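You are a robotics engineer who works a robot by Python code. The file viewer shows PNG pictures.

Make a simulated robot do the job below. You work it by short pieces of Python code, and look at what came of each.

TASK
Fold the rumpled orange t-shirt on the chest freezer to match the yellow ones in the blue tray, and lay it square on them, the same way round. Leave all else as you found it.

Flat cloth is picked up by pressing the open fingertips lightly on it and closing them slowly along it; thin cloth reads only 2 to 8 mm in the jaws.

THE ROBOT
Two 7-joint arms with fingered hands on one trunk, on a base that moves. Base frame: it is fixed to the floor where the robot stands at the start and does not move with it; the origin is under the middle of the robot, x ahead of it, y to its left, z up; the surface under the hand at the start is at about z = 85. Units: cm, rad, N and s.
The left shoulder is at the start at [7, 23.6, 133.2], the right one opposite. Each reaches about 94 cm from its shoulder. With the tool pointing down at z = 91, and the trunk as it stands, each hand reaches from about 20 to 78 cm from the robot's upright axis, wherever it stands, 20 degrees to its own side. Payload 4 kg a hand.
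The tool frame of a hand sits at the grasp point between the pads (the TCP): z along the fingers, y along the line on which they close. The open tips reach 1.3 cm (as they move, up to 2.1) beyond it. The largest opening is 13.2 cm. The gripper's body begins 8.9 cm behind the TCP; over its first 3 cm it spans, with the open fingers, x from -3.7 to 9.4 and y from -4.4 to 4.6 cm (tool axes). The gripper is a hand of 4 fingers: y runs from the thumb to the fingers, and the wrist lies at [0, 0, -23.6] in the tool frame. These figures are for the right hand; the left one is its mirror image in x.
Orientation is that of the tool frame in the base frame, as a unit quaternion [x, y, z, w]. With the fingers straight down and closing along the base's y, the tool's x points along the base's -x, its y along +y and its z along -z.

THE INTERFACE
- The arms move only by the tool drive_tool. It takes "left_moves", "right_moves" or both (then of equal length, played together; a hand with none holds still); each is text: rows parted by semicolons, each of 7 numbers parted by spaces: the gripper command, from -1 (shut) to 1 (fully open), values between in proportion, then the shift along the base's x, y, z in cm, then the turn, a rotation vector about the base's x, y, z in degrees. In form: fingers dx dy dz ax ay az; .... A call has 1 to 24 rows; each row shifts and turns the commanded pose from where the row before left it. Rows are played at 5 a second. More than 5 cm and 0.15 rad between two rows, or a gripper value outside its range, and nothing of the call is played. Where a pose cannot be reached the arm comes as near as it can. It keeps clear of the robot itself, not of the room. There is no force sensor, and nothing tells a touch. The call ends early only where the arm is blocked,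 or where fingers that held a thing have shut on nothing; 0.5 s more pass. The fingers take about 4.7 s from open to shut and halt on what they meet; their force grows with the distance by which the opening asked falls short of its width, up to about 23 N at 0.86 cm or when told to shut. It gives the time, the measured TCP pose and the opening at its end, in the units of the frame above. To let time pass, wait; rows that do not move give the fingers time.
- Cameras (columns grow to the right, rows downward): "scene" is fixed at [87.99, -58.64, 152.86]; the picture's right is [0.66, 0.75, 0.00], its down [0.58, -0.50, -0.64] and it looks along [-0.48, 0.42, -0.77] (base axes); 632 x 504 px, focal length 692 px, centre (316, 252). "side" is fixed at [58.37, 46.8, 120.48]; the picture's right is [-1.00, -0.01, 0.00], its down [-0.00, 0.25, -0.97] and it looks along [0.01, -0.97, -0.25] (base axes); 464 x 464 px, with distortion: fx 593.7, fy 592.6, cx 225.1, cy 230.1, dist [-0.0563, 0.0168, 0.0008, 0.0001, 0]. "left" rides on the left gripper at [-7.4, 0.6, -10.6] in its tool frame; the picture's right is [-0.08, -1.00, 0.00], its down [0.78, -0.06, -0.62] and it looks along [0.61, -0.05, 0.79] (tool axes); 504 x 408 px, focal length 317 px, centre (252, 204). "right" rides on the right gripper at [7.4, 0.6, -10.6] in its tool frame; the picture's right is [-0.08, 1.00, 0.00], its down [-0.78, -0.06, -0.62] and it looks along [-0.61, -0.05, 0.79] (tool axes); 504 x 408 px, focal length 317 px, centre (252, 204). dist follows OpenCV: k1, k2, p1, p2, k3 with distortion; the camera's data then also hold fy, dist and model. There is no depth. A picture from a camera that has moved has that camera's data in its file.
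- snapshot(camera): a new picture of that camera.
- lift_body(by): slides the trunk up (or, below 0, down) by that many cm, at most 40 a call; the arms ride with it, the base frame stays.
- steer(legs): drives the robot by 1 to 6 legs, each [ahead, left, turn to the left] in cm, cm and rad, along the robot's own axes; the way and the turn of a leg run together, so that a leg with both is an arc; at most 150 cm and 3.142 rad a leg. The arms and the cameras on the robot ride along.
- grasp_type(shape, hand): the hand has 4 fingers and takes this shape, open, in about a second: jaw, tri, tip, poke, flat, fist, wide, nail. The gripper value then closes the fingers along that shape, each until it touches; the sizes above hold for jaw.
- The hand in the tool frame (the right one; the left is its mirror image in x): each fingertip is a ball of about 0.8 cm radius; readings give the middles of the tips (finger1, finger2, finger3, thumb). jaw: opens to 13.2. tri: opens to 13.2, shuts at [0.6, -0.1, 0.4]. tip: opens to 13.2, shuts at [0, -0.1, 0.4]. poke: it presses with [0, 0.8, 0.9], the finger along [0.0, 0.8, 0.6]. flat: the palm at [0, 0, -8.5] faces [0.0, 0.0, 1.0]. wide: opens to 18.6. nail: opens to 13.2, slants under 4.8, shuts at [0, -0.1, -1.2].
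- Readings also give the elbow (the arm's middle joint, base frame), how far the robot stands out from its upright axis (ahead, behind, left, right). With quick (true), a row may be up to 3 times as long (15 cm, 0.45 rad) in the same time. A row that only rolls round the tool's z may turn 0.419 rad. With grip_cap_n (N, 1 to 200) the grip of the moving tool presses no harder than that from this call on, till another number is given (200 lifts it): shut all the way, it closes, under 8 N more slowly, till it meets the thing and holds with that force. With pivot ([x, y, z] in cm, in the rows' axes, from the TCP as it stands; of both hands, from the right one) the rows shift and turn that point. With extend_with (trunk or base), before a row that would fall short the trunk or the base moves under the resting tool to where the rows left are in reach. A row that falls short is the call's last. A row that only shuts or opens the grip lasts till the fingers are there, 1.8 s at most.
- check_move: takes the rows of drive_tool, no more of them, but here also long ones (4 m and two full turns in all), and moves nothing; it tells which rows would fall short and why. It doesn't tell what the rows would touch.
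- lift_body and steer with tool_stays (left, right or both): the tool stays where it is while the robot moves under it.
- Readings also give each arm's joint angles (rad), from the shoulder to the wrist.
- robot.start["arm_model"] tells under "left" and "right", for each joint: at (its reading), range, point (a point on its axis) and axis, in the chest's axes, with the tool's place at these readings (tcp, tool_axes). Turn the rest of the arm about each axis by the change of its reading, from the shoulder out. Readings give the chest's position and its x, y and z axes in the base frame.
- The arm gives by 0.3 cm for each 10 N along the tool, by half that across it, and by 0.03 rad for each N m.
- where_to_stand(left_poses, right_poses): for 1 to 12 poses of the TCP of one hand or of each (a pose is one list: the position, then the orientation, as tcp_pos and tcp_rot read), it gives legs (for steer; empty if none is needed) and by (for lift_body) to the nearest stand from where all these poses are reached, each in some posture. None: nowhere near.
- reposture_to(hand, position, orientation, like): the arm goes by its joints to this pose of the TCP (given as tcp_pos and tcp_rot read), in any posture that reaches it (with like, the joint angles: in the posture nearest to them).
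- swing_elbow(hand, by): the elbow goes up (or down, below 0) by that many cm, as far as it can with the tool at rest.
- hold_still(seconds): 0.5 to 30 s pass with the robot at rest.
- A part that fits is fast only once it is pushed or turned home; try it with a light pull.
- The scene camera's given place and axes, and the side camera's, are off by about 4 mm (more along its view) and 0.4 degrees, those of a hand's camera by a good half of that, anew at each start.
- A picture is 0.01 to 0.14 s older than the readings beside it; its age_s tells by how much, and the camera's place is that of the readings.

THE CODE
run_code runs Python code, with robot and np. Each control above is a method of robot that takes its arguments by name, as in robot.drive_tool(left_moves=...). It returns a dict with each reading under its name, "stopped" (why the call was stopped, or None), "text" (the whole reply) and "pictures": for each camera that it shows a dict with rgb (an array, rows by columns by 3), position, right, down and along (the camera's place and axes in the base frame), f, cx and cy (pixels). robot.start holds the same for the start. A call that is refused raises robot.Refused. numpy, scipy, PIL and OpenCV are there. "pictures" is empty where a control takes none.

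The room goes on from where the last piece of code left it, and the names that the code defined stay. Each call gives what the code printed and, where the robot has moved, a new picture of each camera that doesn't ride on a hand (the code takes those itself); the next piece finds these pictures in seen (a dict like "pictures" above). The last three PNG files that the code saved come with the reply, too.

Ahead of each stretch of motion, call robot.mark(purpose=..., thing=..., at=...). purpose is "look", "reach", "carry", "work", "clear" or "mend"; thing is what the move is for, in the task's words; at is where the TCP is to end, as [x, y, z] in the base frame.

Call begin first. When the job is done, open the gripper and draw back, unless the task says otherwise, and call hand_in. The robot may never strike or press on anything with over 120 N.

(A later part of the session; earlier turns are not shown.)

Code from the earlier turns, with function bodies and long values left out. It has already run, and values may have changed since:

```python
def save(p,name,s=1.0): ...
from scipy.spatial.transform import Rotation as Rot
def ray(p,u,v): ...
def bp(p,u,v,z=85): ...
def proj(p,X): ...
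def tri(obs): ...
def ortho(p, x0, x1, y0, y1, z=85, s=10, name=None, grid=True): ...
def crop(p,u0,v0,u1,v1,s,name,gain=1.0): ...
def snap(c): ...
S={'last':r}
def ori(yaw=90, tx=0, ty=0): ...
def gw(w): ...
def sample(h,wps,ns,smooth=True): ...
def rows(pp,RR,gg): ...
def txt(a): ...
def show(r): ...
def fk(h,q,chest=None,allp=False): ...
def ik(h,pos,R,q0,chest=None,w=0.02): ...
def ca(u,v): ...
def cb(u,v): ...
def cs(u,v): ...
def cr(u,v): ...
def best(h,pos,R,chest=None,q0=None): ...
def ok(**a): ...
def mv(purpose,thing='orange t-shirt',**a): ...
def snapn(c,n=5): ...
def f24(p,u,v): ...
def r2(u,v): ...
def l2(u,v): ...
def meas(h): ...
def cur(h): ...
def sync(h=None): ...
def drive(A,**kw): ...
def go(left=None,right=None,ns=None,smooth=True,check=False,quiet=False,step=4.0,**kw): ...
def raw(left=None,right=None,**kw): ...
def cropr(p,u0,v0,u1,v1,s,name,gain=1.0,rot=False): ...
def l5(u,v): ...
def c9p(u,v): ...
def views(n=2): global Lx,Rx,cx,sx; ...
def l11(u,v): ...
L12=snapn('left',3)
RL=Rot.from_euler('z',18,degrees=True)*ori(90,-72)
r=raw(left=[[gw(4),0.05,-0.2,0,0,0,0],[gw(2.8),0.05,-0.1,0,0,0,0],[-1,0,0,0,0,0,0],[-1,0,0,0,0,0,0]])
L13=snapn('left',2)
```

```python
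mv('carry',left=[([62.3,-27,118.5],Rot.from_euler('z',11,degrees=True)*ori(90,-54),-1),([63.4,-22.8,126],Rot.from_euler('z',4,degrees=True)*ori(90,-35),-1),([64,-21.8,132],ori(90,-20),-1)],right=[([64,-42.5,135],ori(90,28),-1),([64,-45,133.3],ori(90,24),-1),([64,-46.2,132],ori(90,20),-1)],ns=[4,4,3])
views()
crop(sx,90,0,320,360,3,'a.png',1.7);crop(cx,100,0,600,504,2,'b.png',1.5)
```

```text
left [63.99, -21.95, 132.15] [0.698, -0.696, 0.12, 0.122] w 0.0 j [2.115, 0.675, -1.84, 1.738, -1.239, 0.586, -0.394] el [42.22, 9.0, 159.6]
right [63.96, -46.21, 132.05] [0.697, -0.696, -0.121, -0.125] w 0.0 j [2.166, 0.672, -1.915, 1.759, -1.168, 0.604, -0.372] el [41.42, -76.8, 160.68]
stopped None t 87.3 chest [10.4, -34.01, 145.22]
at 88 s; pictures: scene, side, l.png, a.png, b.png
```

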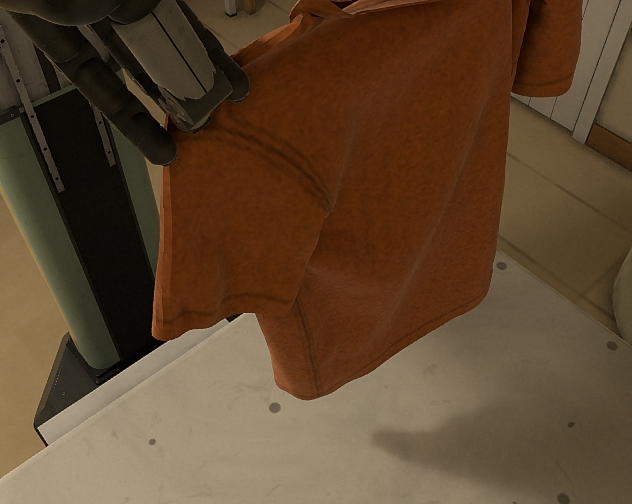

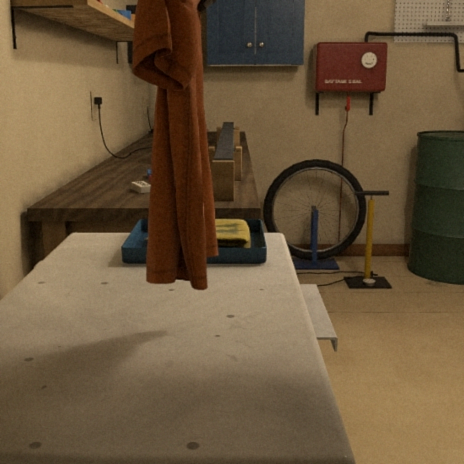

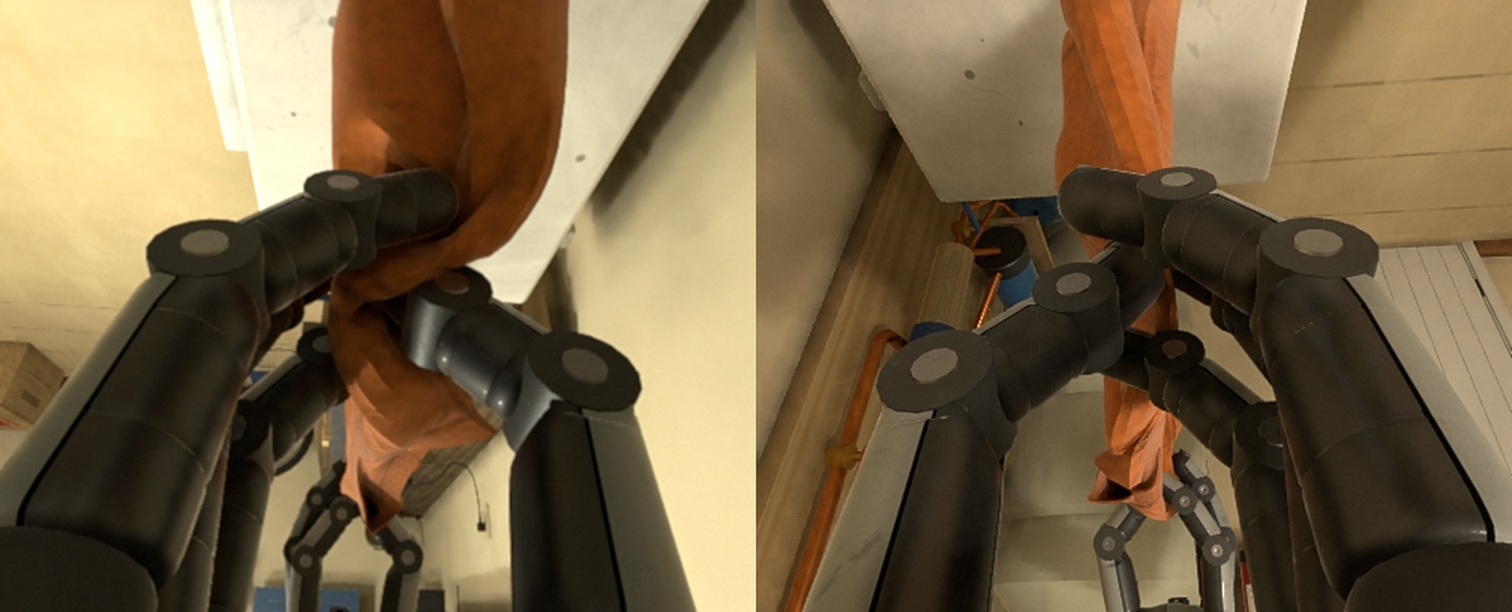

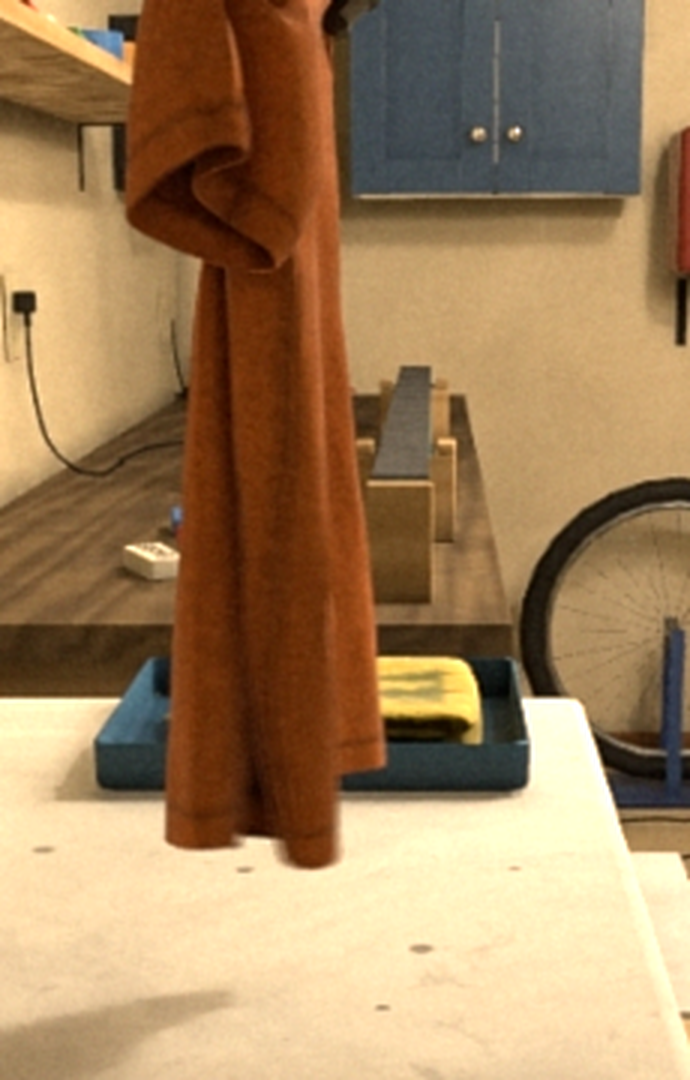

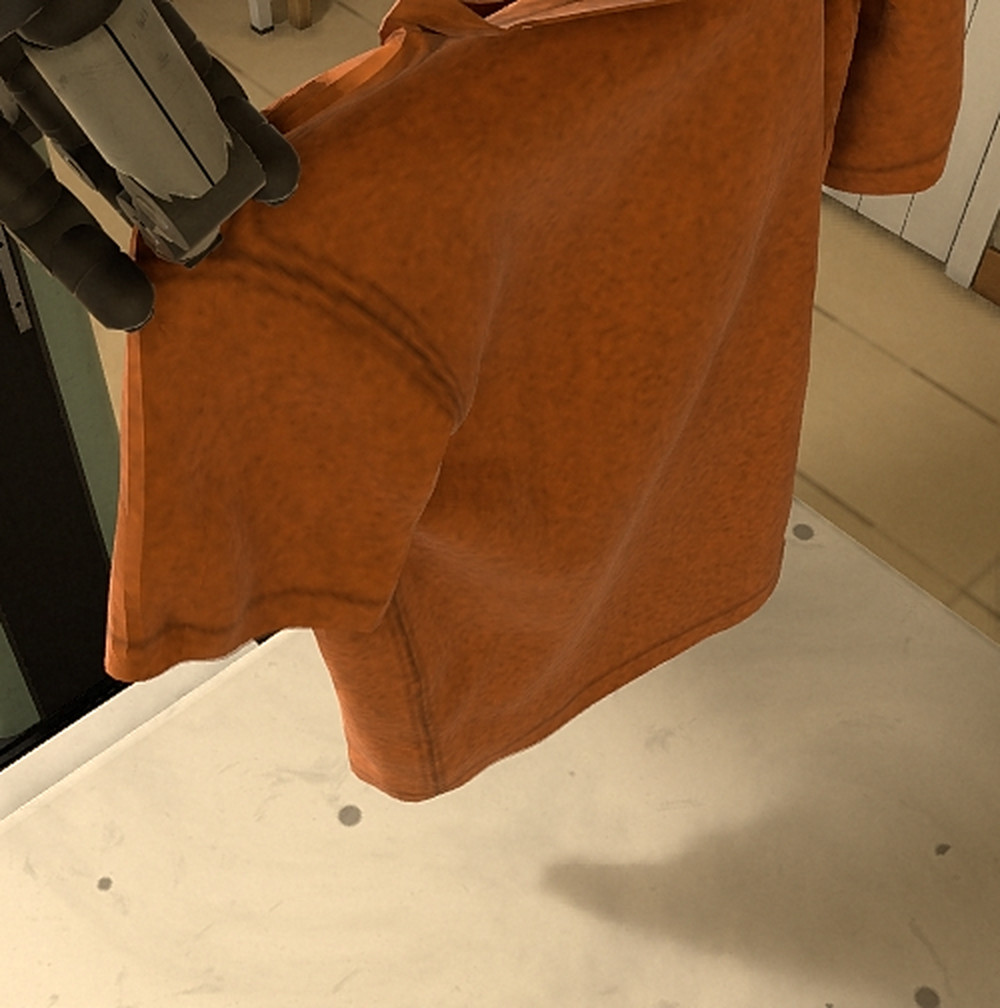

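```python
for bx,cz in [(10.4,137),(10.4,130),(14,137),(14,130)]:
    ch=[bx,-33.9,cz];print(bx,cz)
    for h,pos,R in [('right',[92,-44,124],ori(90,10,-45)),('right',[70,-44,104],ori(90,10,-30)),('right',[51,-44,88.5],ori(90,10,-25)),('right',[86,-47,86],ori(0,0,-20)),('right',[86,-47,86],ori(0,0,0)),('right',[86,-35,87],ori(0,25,-20)),('right',[57,-12,86],ori(0)),('right',[57,-12,86],ori(60)),('right',[57,-18,86],ori(0)),('right',[87,-39,88],ori(90,15,-10))]:
        print(h,pos,R.apply([0,0,1]),*best(h,pos,R,ch))
```

```text
10.4 137
right [92, -44, 124] [ 0.7   0.16 -0.69] [ 1.75  0.41 -1.59  1.19 -0.99 -0.29 -0.85] 0.0 0.48
right [70, -44, 104] [ 0.5   0.17 -0.85] [ 1.58  0.65 -1.77  1.91 -1.02 -0.48 -0.42] 0.0 0.44
right [51, -44, 88.5] [ 0.42  0.17 -0.89] [ 0.79  0.79 -1.45  2.16 -0.95 -1.02 -0.68] 0.0 0.35
right [86, -47, 86] [ 0.34  0.   -0.94] [ 1.28 -0.03 -1.99  0.36 -0.84  0.08  0.56] 0.0 0.33
right [86, -47, 86] [ 0.  0. -1.] [ 1.34 -0.12 -2.57  0.29 -0.76  0.72  0.91] 3.82 0.0
right [86, -35, 87] [ 0.33  0.41 -0.85] [ 1.25 -0.02 -1.97  0.41 -0.55  0.37  0.71] 0.0 0.38
right [57, -12, 86] [ 0.  0. -1.] [ 0.95 -0.4  -1.18  0.67 -1.33 -0.82  0.81] 1.7 0.0
right [57, -12, 86] [ 0.  0. -1.] [ 0.95 -0.4  -1.18  0.66 -1.33 -0.82 -0.24] 1.7 0.0
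right [57, -18, 86] [ 0.  0. -1.] [ 1.27 -0.35 -1.88  0.86 -1.24 -0.09  1.24] 0.0 0.05
right [87, -39, 88] [ 0.17  0.26 -0.95] [ 1.3  -0.15 -2.57  0.23 -0.43  0.77 -0.43] 1.39 0.0
10.4 130
right [92, -44, 124] [ 0.7   0.16 -0.69] [ 1.92  0.36 -1.69  1.13 -1.03 -0.13 -0.79] 0.0 0.43
right [70, -44, 104] [ 0.5   0.17 -0.85] [ 1.83  0.63 -1.86  1.96 -1.06 -0.32 -0.29] 0.0 0.41
right [51, -44, 88.5] [ 0.42  0.17 -0.89] [ 1.42  0.67 -1.93  2.32 -1.09 -0.83 -0.08] 0.0 0.19
right [86, -47, 86] [ 0.34  0.   -0.94] [ 0.94  0.09 -0.47  0.76 -0.85 -1.13 -0.41] 0.0 0.49
right [86, -47, 86] [ 0.  0. -1.] [ 1.46 -0.12 -2.57  0.33 -0.86  0.8   0.87] 2.68 0.0
right [86, -35, 87] [ 0.33  0.41 -0.85] [ 1.28  0.13 -1.51  0.65 -0.84  0.05  0.45] 0.0 0.53
right [57, -12, 86] [ 0.  0. -1.] [ 1.26 -0.4  -1.55  0.83 -1.42 -0.3   1.19] 1.38 0.0
right [57, -12, 86] [ 0.  0. -1.] [ 1.26 -0.4  -1.55  0.83 -1.42 -0.3   0.15] 1.39 0.0
right [57, -18, 86] [ 0.  0. -1.] [ 1.52 -0.33 -1.98  1.1  -1.2   0.13  1.46] 0.0 0.07
right [87, -39, 88] [ 0.17  0.26 -0.95] [ 1.43 -0.15 -2.57  0.27 -0.52  0.86 -0.44] 0.06 0.0
14 137
right [92, -44, 124] [ 0.7   0.16 -0.69] [ 1.8   0.48 -1.65  1.39 -1.   -0.31 -0.71] 0.0 0.46
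right [70, -44, 104] [ 0.5   0.17 -0.85] [ 1.62  0.67 -1.82  2.04 -1.04 -0.53 -0.32] 0.0 0.42
right [51, -44, 88.5] [ 0.42  0.17 -0.89] [ 0.66  0.81 -1.38  2.24 -0.95 -1.11 -0.7 ] 0.0 0.27
right [86, -47, 86] [ 0.34  0.   -0.94] [ 0.84  0.16 -0.65  0.83 -0.82 -0.99 -0.3 ] 0.0 0.56
right [86, -47, 86] [ 0.  0. -1.] [ 1.34 -0.13 -2.57  0.3  -0.81  0.74  0.9 ] 1.94 0.0
right [86, -35, 87] [ 0.33  0.41 -0.85] [ 1.09  0.18 -1.34  0.73 -0.79 -0.12  0.31] 0.0 0.58
right [57, -12, 86] [ 0.  0. -1.] [ 0.99 -0.4  -1.37  0.76 -1.38 -0.66  1.03] 1.16 0.0
right [57, -12, 86] [ 0.  0. -1.] [ 0.99 -0.4  -1.37  0.76 -1.38 -0.66 -0.02] 1.16 0.0
right [57, -18, 86] [ 0.  0. -1.] [ 1.29 -0.32 -1.9   1.05 -1.23 -0.11  1.39] 0.0 0.09
right [87, -39, 88] [ 0.17  0.26 -0.95] [ 1.36 -0.08 -2.31  0.41 -0.66  0.59 -0.65] 0.0 0.26
14 130
right [92, -44, 124] [ 0.7   0.16 -0.69] [ 1.98  0.44 -1.74  1.34 -1.04 -0.16 -0.66] 0.0 0.43
right [70, -44, 104] [ 0.5   0.17 -0.85] [ 1.87  0.65 -1.9   2.1  -1.07 -0.35 -0.18] 0.0 0.39
right [51, -44, 88.5] [ 0.42  0.17 -0.89] [ 1.48  0.59 -2.05  2.41 -1.12 -0.9   0.11] 0.0 0.1
right [86, -47, 86] [ 0.34  0.   -0.94] [ 1.34  0.29 -1.62  0.96 -1.06 -0.32  0.61] 0.0 0.4
right [86, -47, 86] [ 0.  0. -1.] [ 1.46 -0.13 -2.57  0.36 -0.92  0.81  0.85] 0.89 0.0
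right [86, -35, 87] [ 0.33  0.41 -0.85] [ 1.23  0.28 -1.44  0.96 -0.86 -0.11  0.53] 0.0 0.6
right [57, -12, 86] [ 0.  0. -1.] [ 1.24 -0.4  -1.56  0.93 -1.46 -0.33  1.3 ] 0.87 0.0
right [57, -12, 86] [ 0.  0. -1.] [ 1.24 -0.4  -1.56  0.93 -1.46 -0.33  0.25] 0.87 0.0
right [57, -18, 86] [ 0.  0. -1.] [ 1.53 -0.31 -1.97  1.25 -1.19  0.08  1.58] 0.0 0.09
right [87, -39, 88] [ 0.17  0.26 -0.95] [ 1.46  0.04 -1.93  0.57 -0.96  0.35 -0.89] 0.0 0.44
at 88 s; pictures: none, as the robot has not moved
```

```python
robot.mark(purpose="carry",thing="orange t-shirt",at=[64,-46,126])
r=robot.lift_body(by=-6);S['last']=r;sync()
YL,YR=-19.7,-44.3
mv('carry',left=[([67,-21.5,126],ori(90,-19,-5),-1),([88,YL,125],ori(90,-12,-36),-1),([91,YL,124.5],ori(90,-10,-40),-1)],right=[([67,-46,126],ori(90,19,-5),-1),([88,YR,125],ori(90,12,-36),-1),([91,YR,124.5],ori(90,10,-40),-1)],ns=[3,9,4])
views()
crop(sx,0,0,260,400,2.6,'a.png',1.7)
```

```text
left [90.93, -19.71, 124.4] [-0.662, 0.662, -0.301, 0.18] w 0.0 j [1.963, 0.445, -1.988, 1.276, -0.845, -0.014, -0.665] el [47.6, 1.99, 150.49]
right [91.03, -44.31, 124.39] [0.663, -0.661, 0.18, -0.302] w 0.0 j [1.993, 0.344, -2.061, 1.25, -0.803, 0.012, -0.572] el [48.11, -66.59, 151.7]
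stopped None t 92.8 chest [10.57, -33.85, 139.18]
at 93 s; pictures: scene, side, l.png, a.png
```

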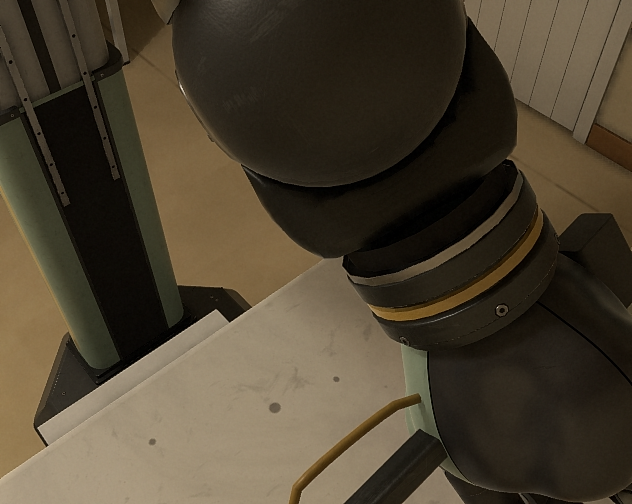

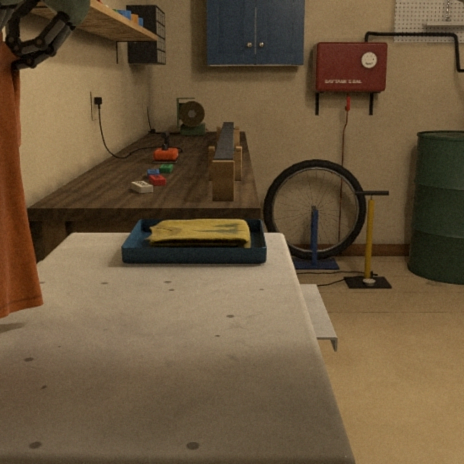

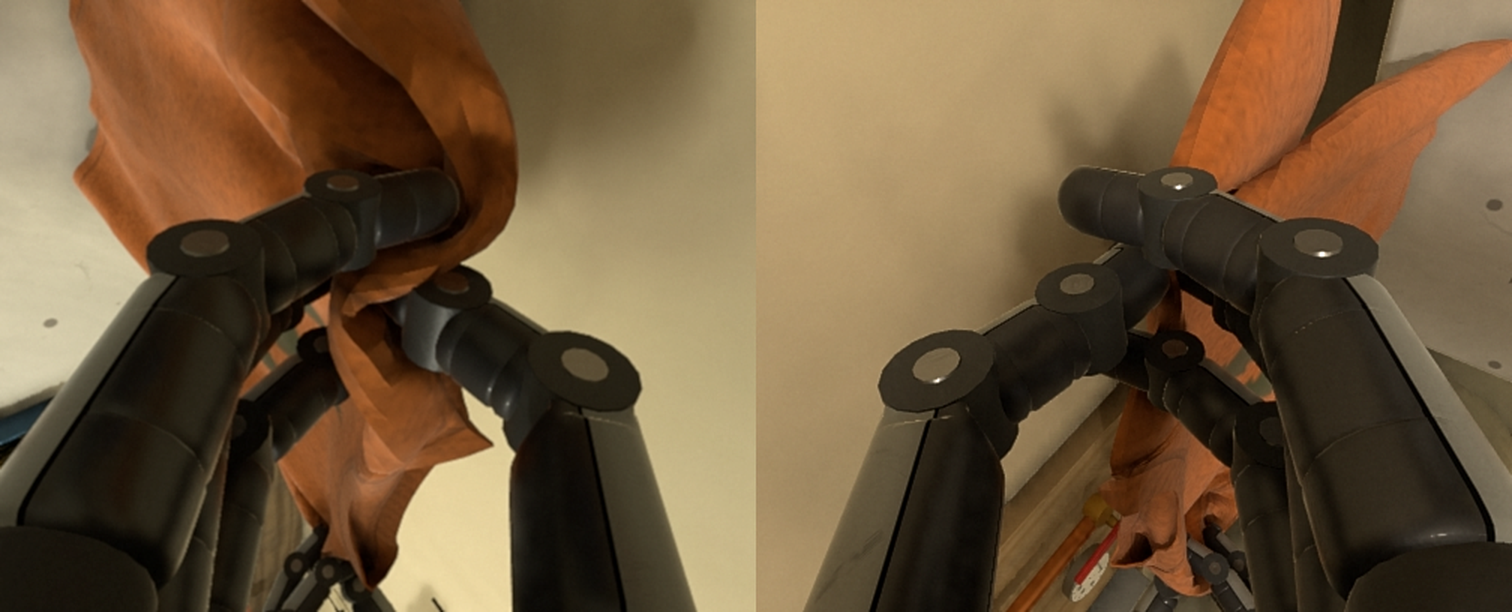

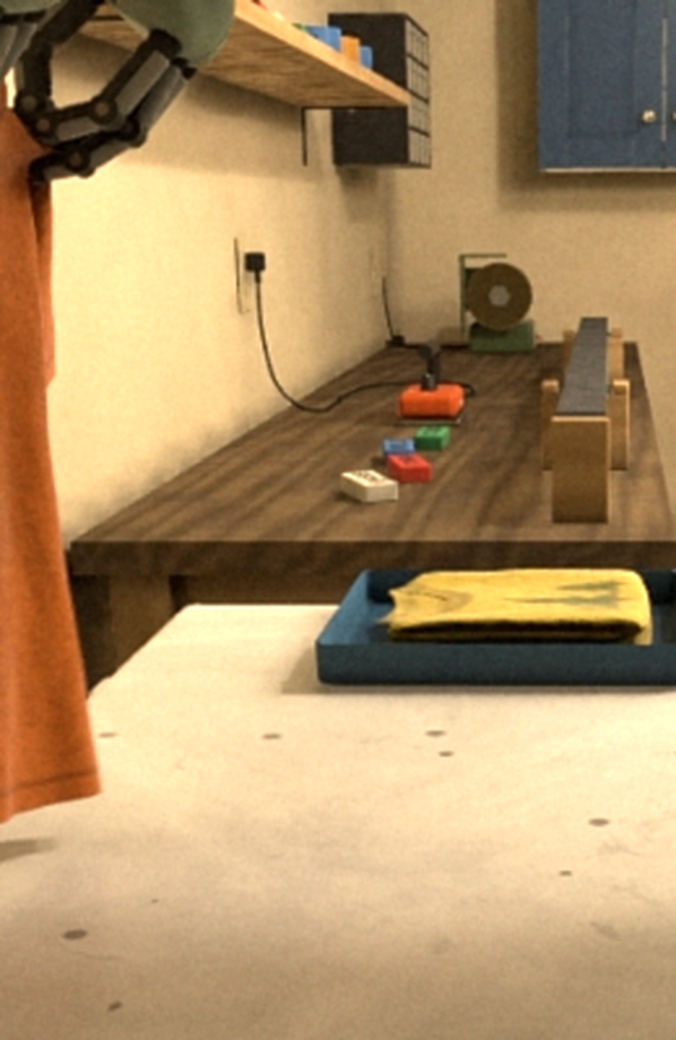

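```python
def both(pts,g=-1,tx=10):
    return dict(left=[([x,YL,z],ori(90,-tx,l),g) for x,z,l in pts],right=[([x,YR,z],ori(90,tx,l),g) for x,z,l in pts])
mv('work',**both([(88.5,121.8,-39),(83.5,117.8,-37),(62,97.5,-28),(54,90.5,-25)]),ns=[3,3,11,5])
views()
crop(sx,0,150,350,440,3,'a.png',1.5)
```

```text
left [53.82, -19.78, 90.41] [0.688, -0.687, 0.215, -0.091] w 0.0 j [1.398, 0.777, -2.169, 2.152, -0.569, -0.812, -0.564] el [42.9, 12.11, 132.8]
right [53.9, -44.37, 90.46] [-0.687, 0.688, -0.093, 0.214] w 0.0 j [1.408, 0.628, -2.155, 2.121, -0.674, -0.833, -0.387] el [45.8, -75.79, 132.6]
stopped None t 99.6 chest [10.31, -33.91, 139.13]
at 100 s; pictures: scene, side, l.png, a.png
```

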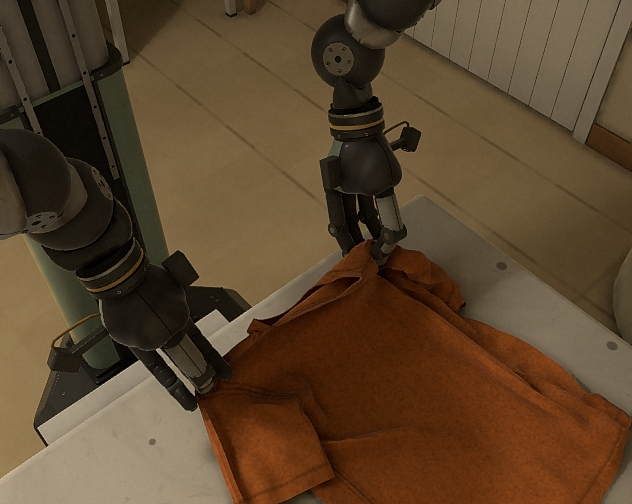

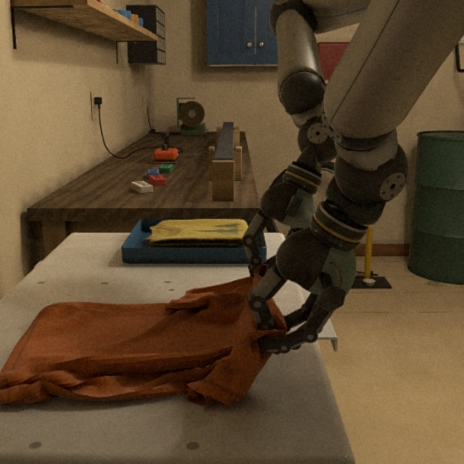

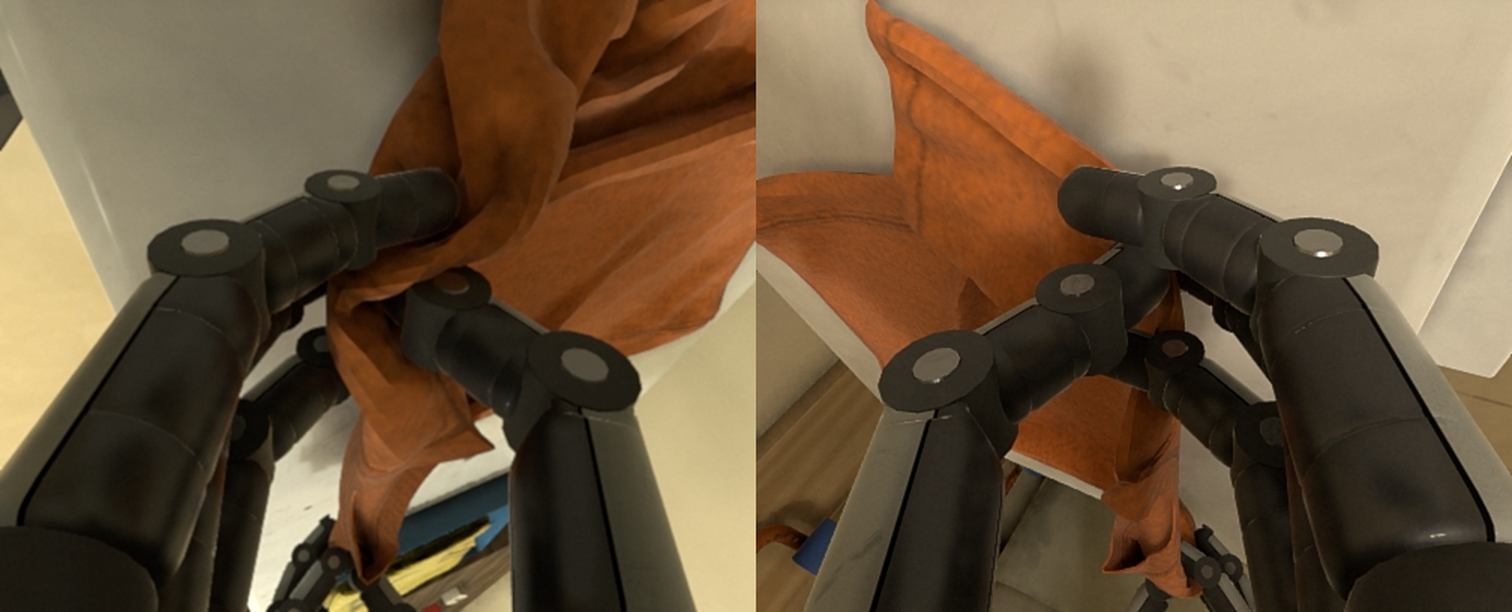

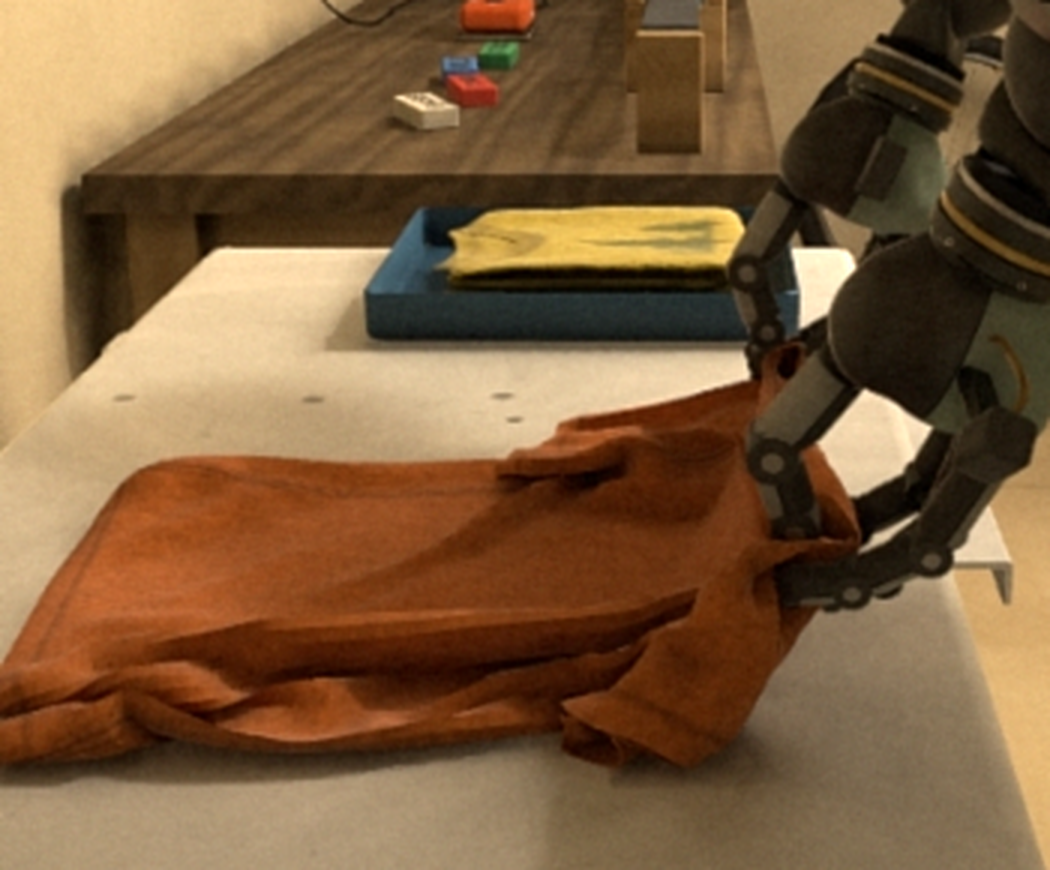

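```python
def br(p,g=1.5):
    q=dict(p);q['rgb']=np.clip(p['rgb'].astype(float)*g,0,255).astype(np.uint8);return q
ortho(br(cx),42,98,-64,0,z=86,s=16,name='a.png');ortho(br(sx),42,98,-64,0,z=86,s=16,name='b.png')
```

```text
at 100 s; pictures: a.png, b.png
```

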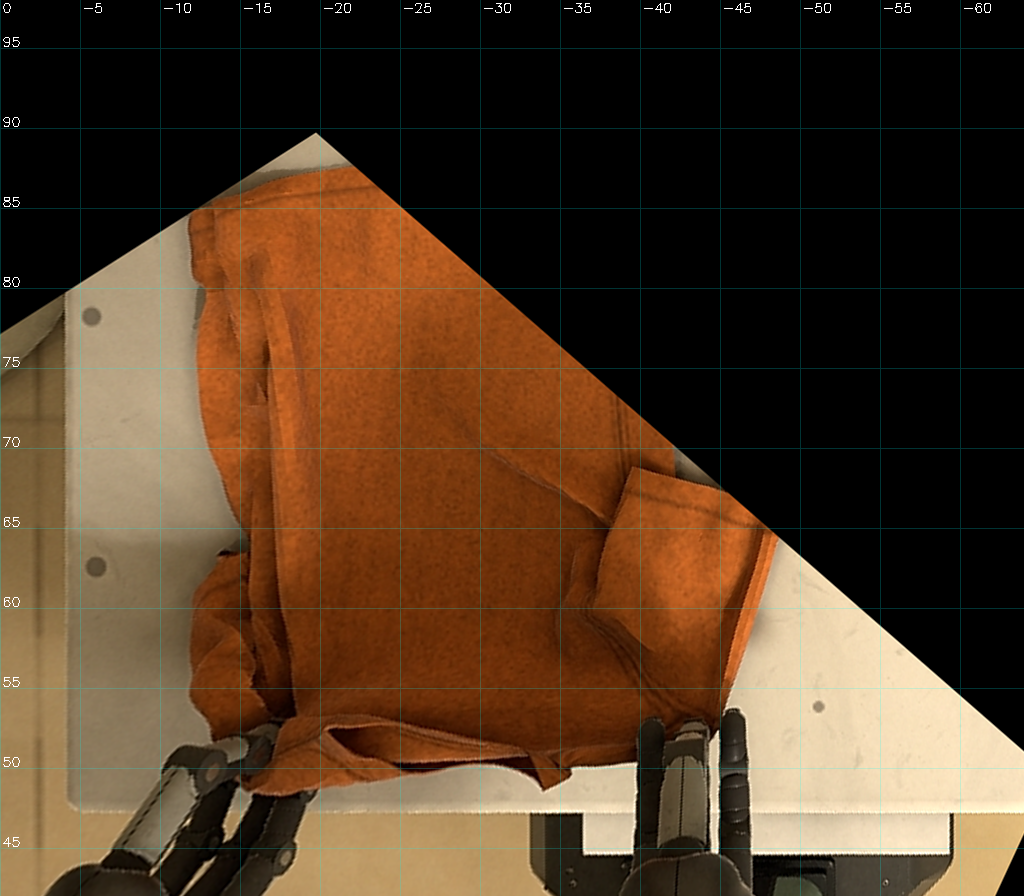

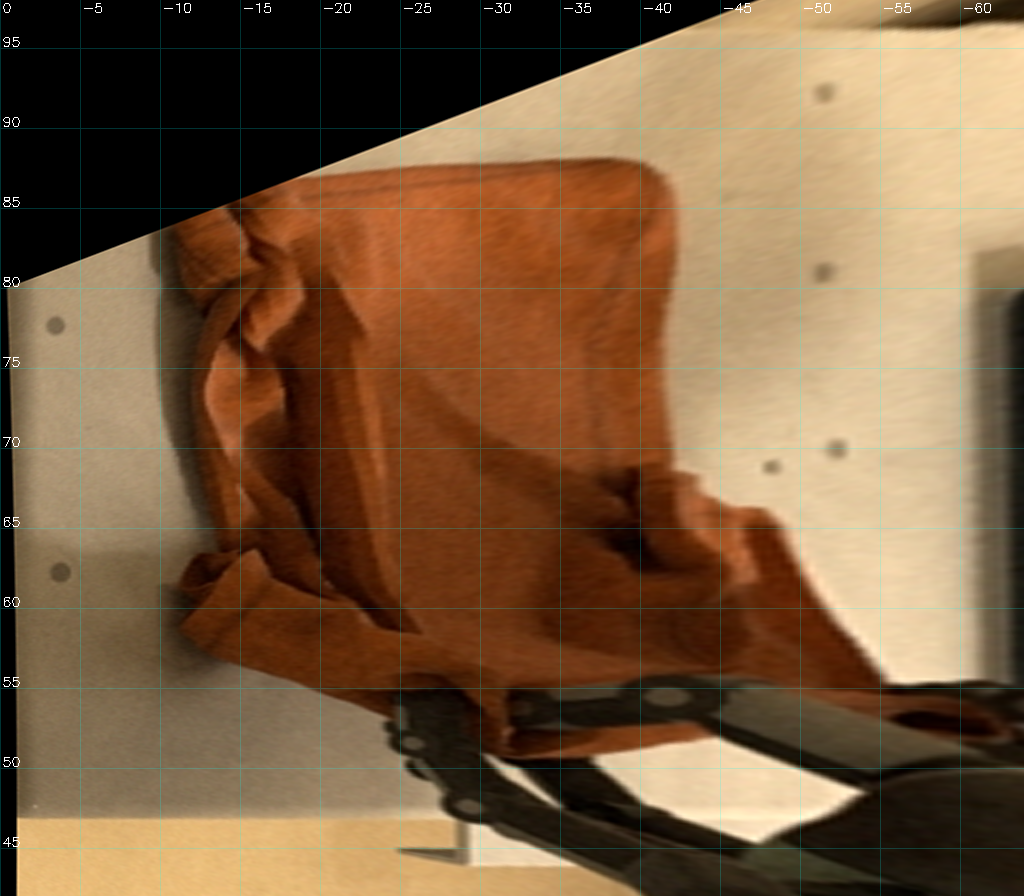

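```python
mv('work',**both([(52.3,88.6,-22)]),ns=[3])
robot.mark(purpose="clear",thing="orange t-shirt",at=[48,-46,96])
r=raw(left=[[gw(3.5),0,0,0,0,0,0]],right=[[gw(3.5),0,0,0,0,0,0]])
mv('clear',left=[([50,-19.2,90.5],ori(90,-10,-20),gw(4.5)),([48.5,-18,97],ori(90,-8,-12),gw(6))],right=[([50,-44.8,90.5],ori(90,10,-20),gw(4.5)),([48.5,-46,97],ori(90,8,-12),gw(6))],ns=[3,3])
views()
ortho(br(cx),42,98,-64,0,z=86,s=16,name='a.png')
```

```text
left [52.19, -19.65, 88.51] [0.692, -0.69, 0.199, -0.075] w 0.0 j [1.361, 0.768, -2.18, 2.133, -0.557, -0.794, -0.571] el [42.8, 11.91, 131.8]
right [52.29, -44.31, 88.57] [-0.69, 0.692, -0.074, 0.197] w 0.0 j [1.37, 0.625, -2.166, 2.1, -0.651, -0.81, -0.405] el [45.58, -75.71, 131.5]
stopped None t 100.9 chest [10.35, -33.81, 139.12]
left [52.21, -19.63, 88.54] [0.693, -0.689, 0.199, -0.075] w 3.64 j [1.361, 0.771, -2.18, 2.133, -0.553, -0.792, -0.572] el [42.7, 12.0, 131.82]
right [52.29, -44.38, 88.57] [-0.691, 0.691, -0.074, 0.197] w 3.55 j [1.372, 0.625, -2.166, 2.1, -0.651, -0.808, -0.407] el [45.5, -75.7, 131.62]
stopped None t 102.0 chest [10.34, -33.83, 139.12]
left [48.37, -17.88, 96.91] [-0.7, 0.702, -0.125, 0.026] w 5.94 j [1.59, 0.812, -2.091, 2.337, -0.993, -0.525, -0.194] el [42.91, 12.92, 138.29]
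right [48.47, -46.12, 96.92] [0.702, -0.701, 0.027, -0.124] w 5.92 j [1.587, 0.656, -2.07, 2.306, -1.031, -0.525, -0.054] el [45.99, -76.52, 138.29]
stopped None t 103.8 chest [10.36, -33.84, 139.29]
at 104 s; pictures: scene, side, l.png, a.png
```

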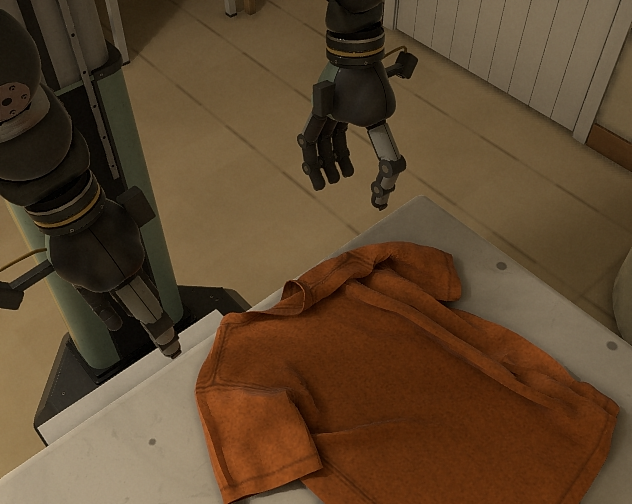

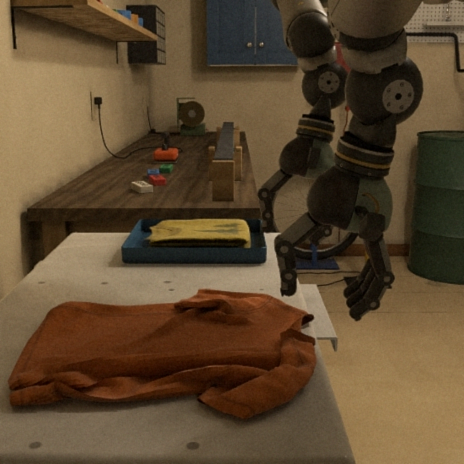

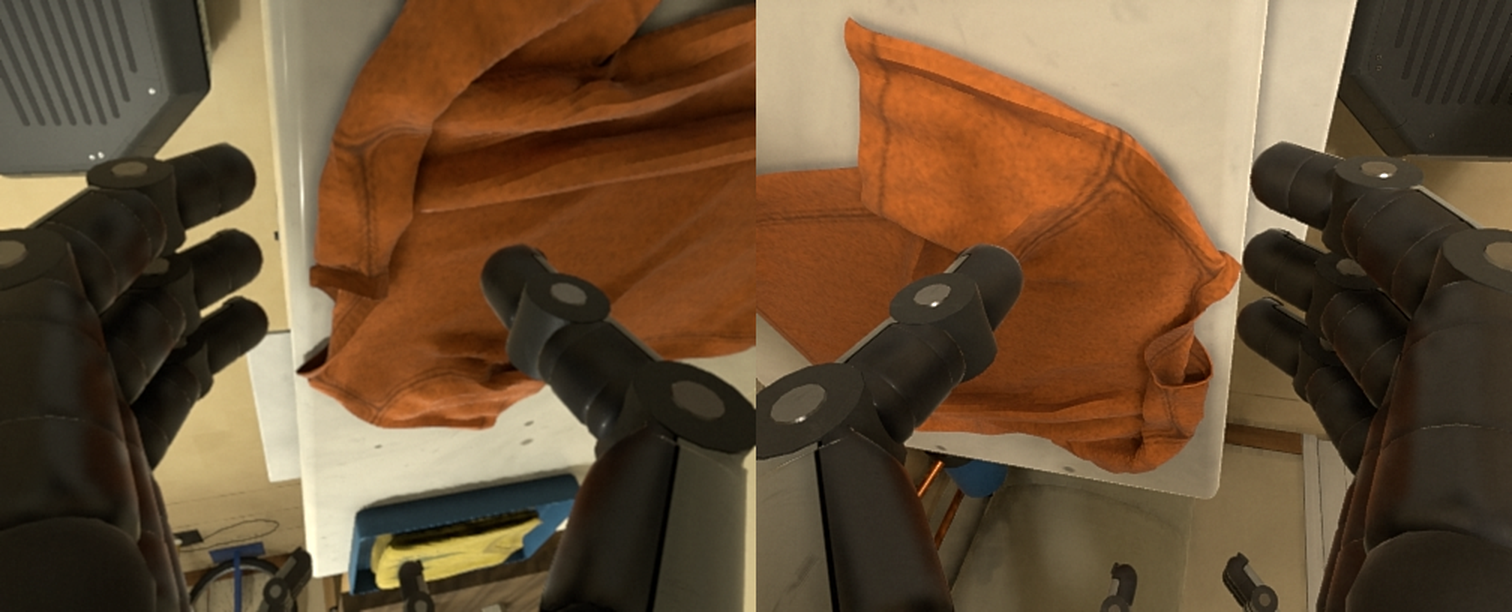

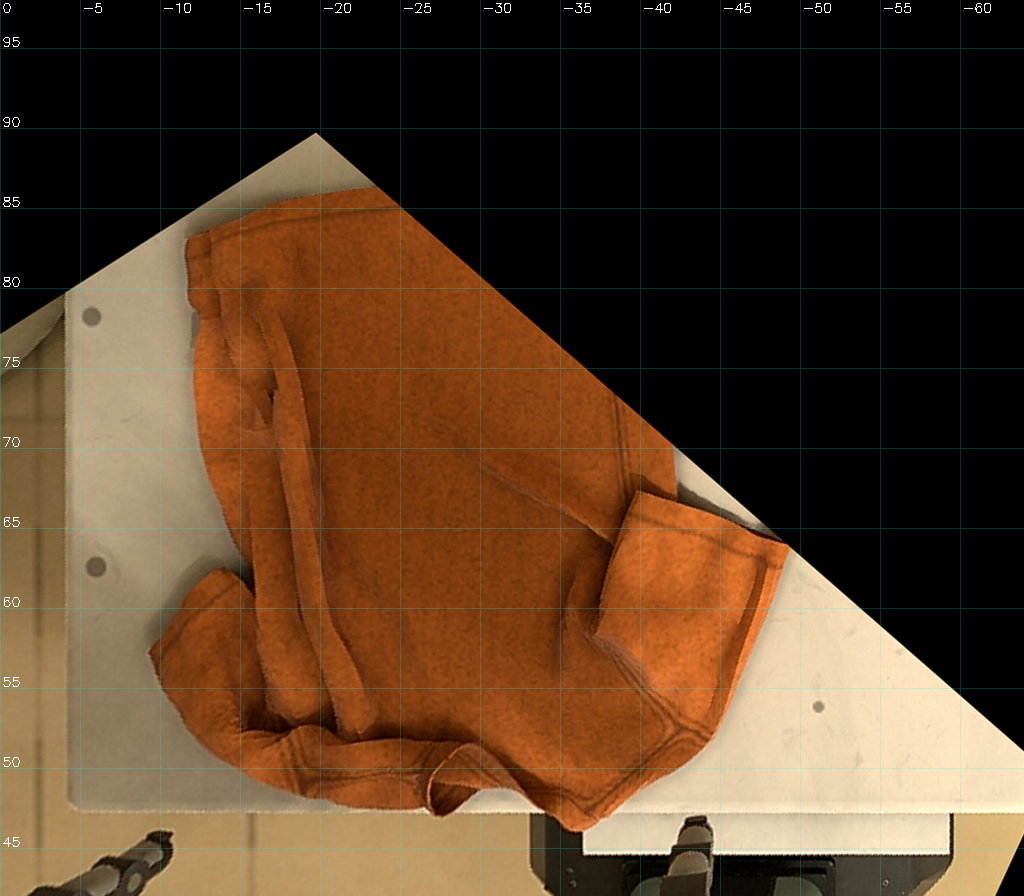

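```python
cx=snapn('scene',6);sx=snapn('side',8);Lx=snapn('left',4)
crop(cx,270,225,632,490,3.6,'a.png',1.8)
crop(sx,0,280,330,430,4.4,'b.png',1.9)
crop(Lx,190,0,504,300,3.3,'c.png',1.9)
```

```text
at 104 s; pictures: a.png, b.png, c.png
```

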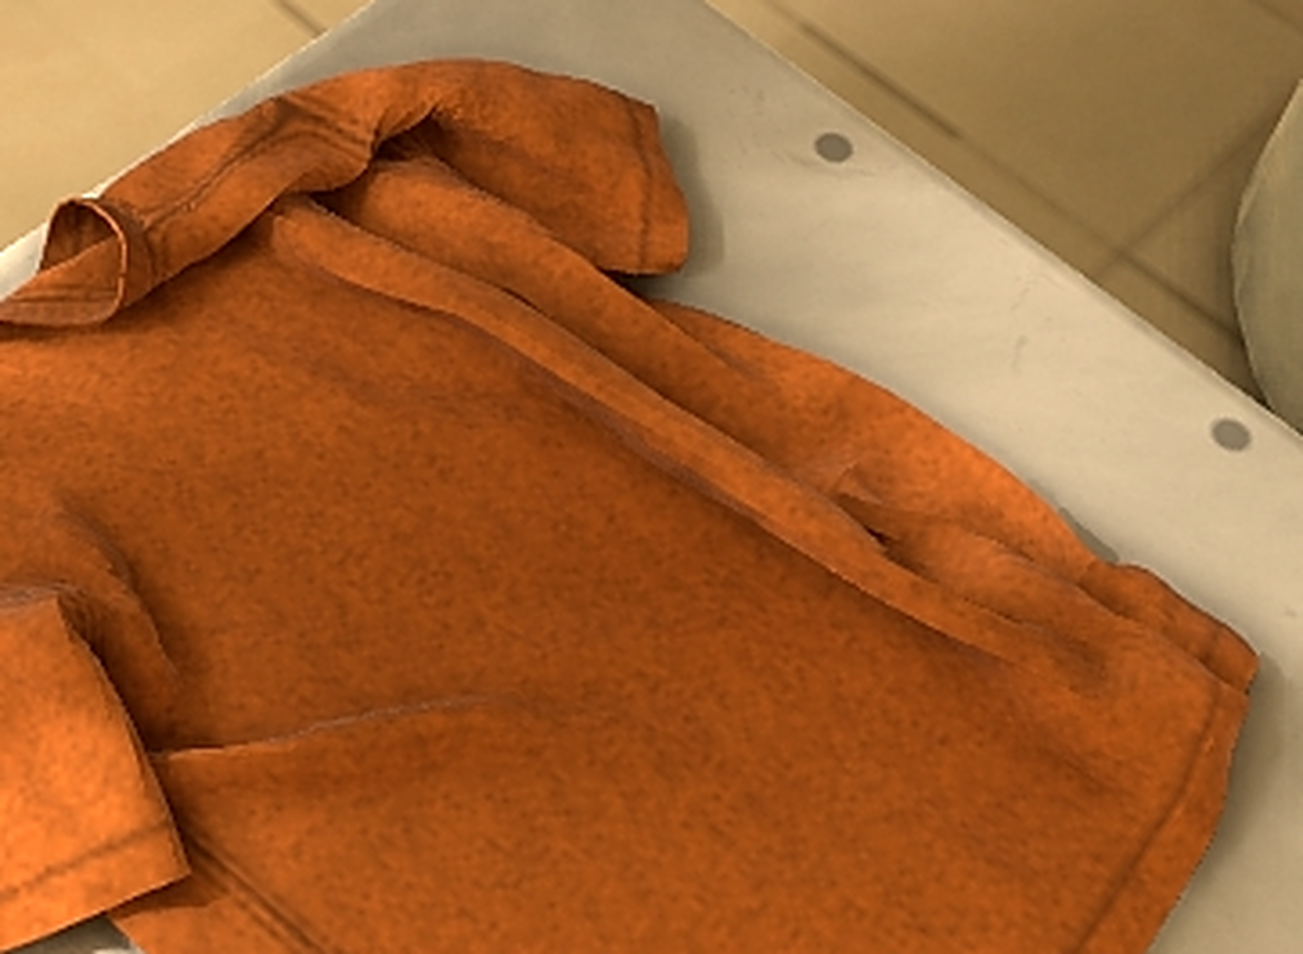

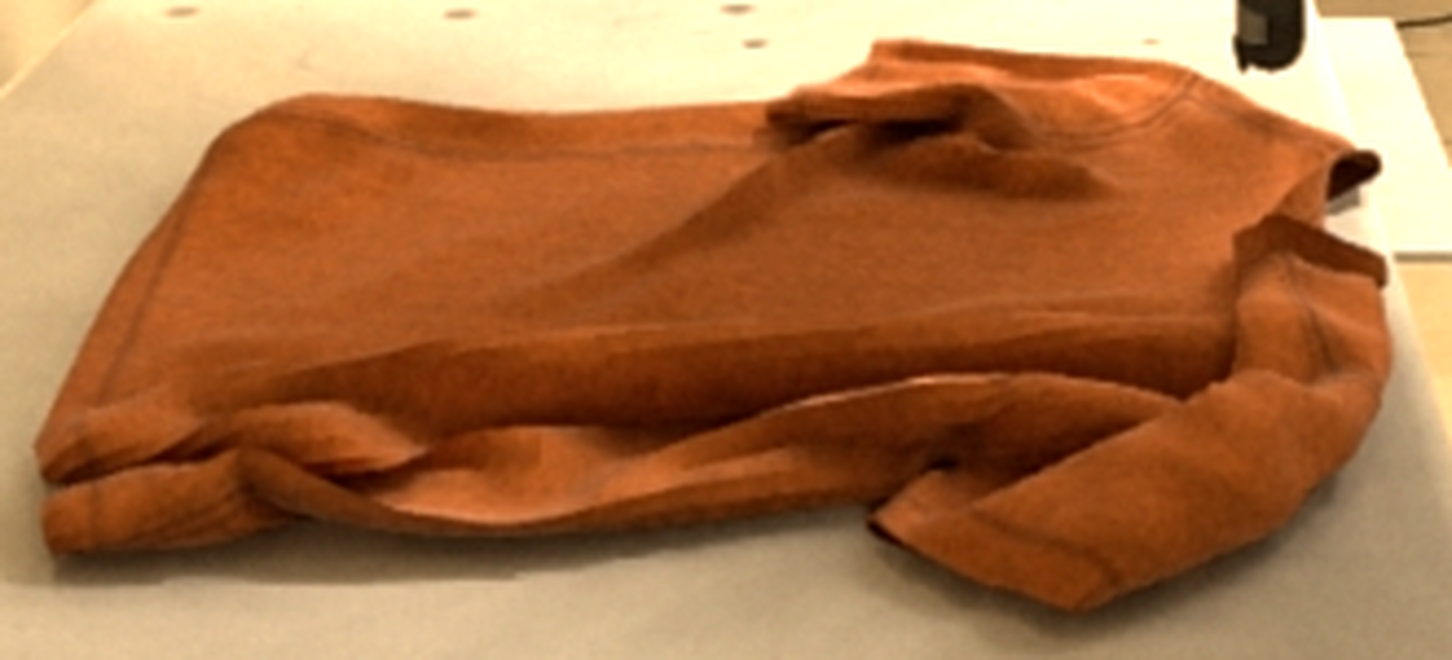

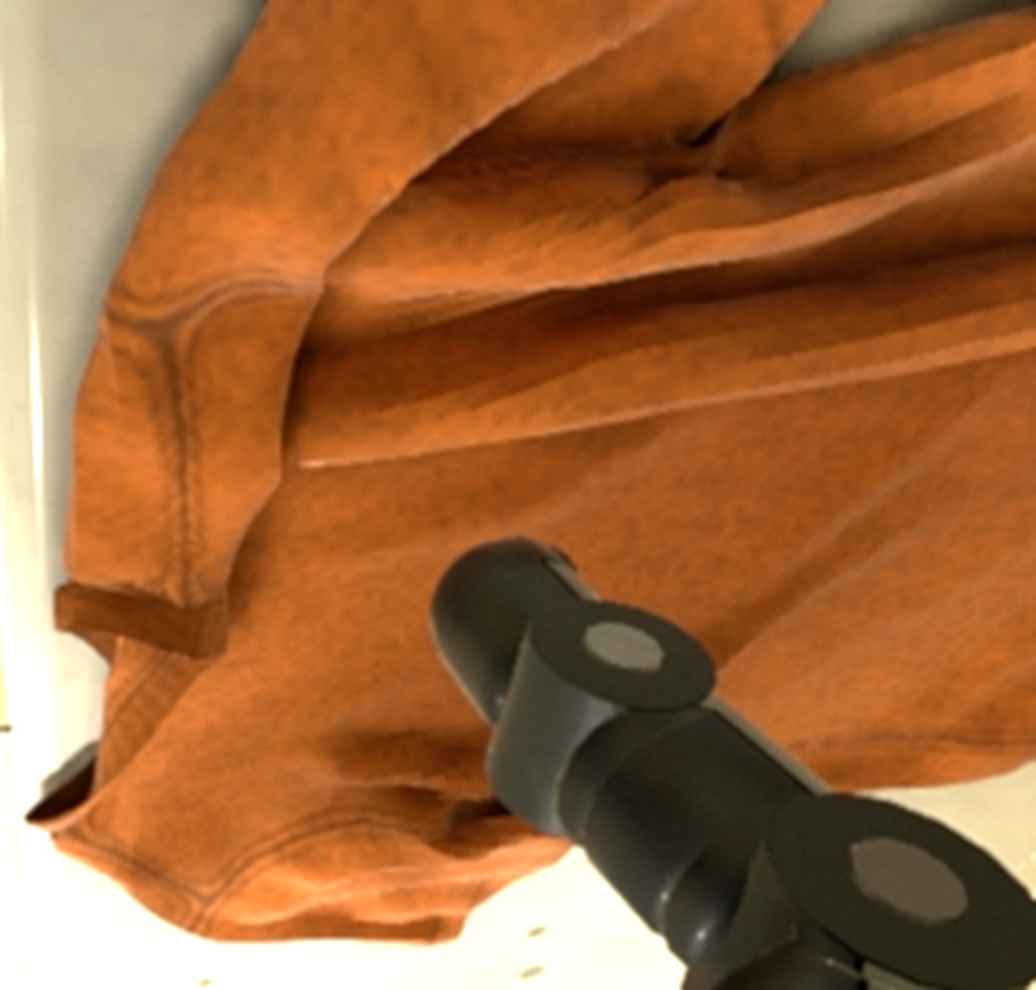

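```python
Rx=snapn('right',4)
def A_(u,v): return (cx,270+u/3.6-.5,225+v/3.6-.5)
def B_(u,v): return (sx,u/4.4-.5,280+v/4.4-.5)
def C_(u,v): return (Lx,190+u/3.3-.5,v/3.3-.5)
print('Ljunc',tri([A_(277,107),C_(165,325)]),tri([A_(277,107),C_(165,325),B_(1320,378)]))
print('L back edge',tri([A_(375,150),C_(325,275)]))
print('L base',tri([A_(135,232),C_(182,600)]))
print('L front edge',tri([A_(272,98),C_(105,300)]))
print('Rjunc',tri([(cx,212.5,384.5),(Rx,237,119.5)]),tri([(cx,212.5,384.5),(Rx,237,119.5),B_(1185,97)]))
print('Rbase',tri([(cx,224,325),(Rx,303,182)]))
ortho(br(Rx,1.4),42,72,-56,-26,z=86,s=30,name='a.png')
ortho(br(Lx,1.7),42,72,-36,-6,z=88,s=30,name='b.png')
```

```text
Ljunc (array([ 49.47, -19.54,  86.9 ]), [0.33, 0.33]) (array([ 49.7 , -19.58,  86.74]), [0.56, 0.16, 0.46])
L back edge (array([ 52.83, -18.4 ,  86.87]), [0.11, 0.11])
L base (array([ 50.38, -26.86,  87.06]), [0.26, 0.26])
L front edge (array([ 48.51, -19.16,  86.3 ]), [0.11, 0.11])
Rjunc (array([ 52.3 , -42.36,  85.69]), [0.2, 0.2]) (array([ 52.42, -42.49,  86.01]), [0.18, 0.31, 0.18])
Rbase (array([ 47.21, -37.05,  86.35]), [0.17, 0.17])
at 104 s; pictures: a.png, b.png
```

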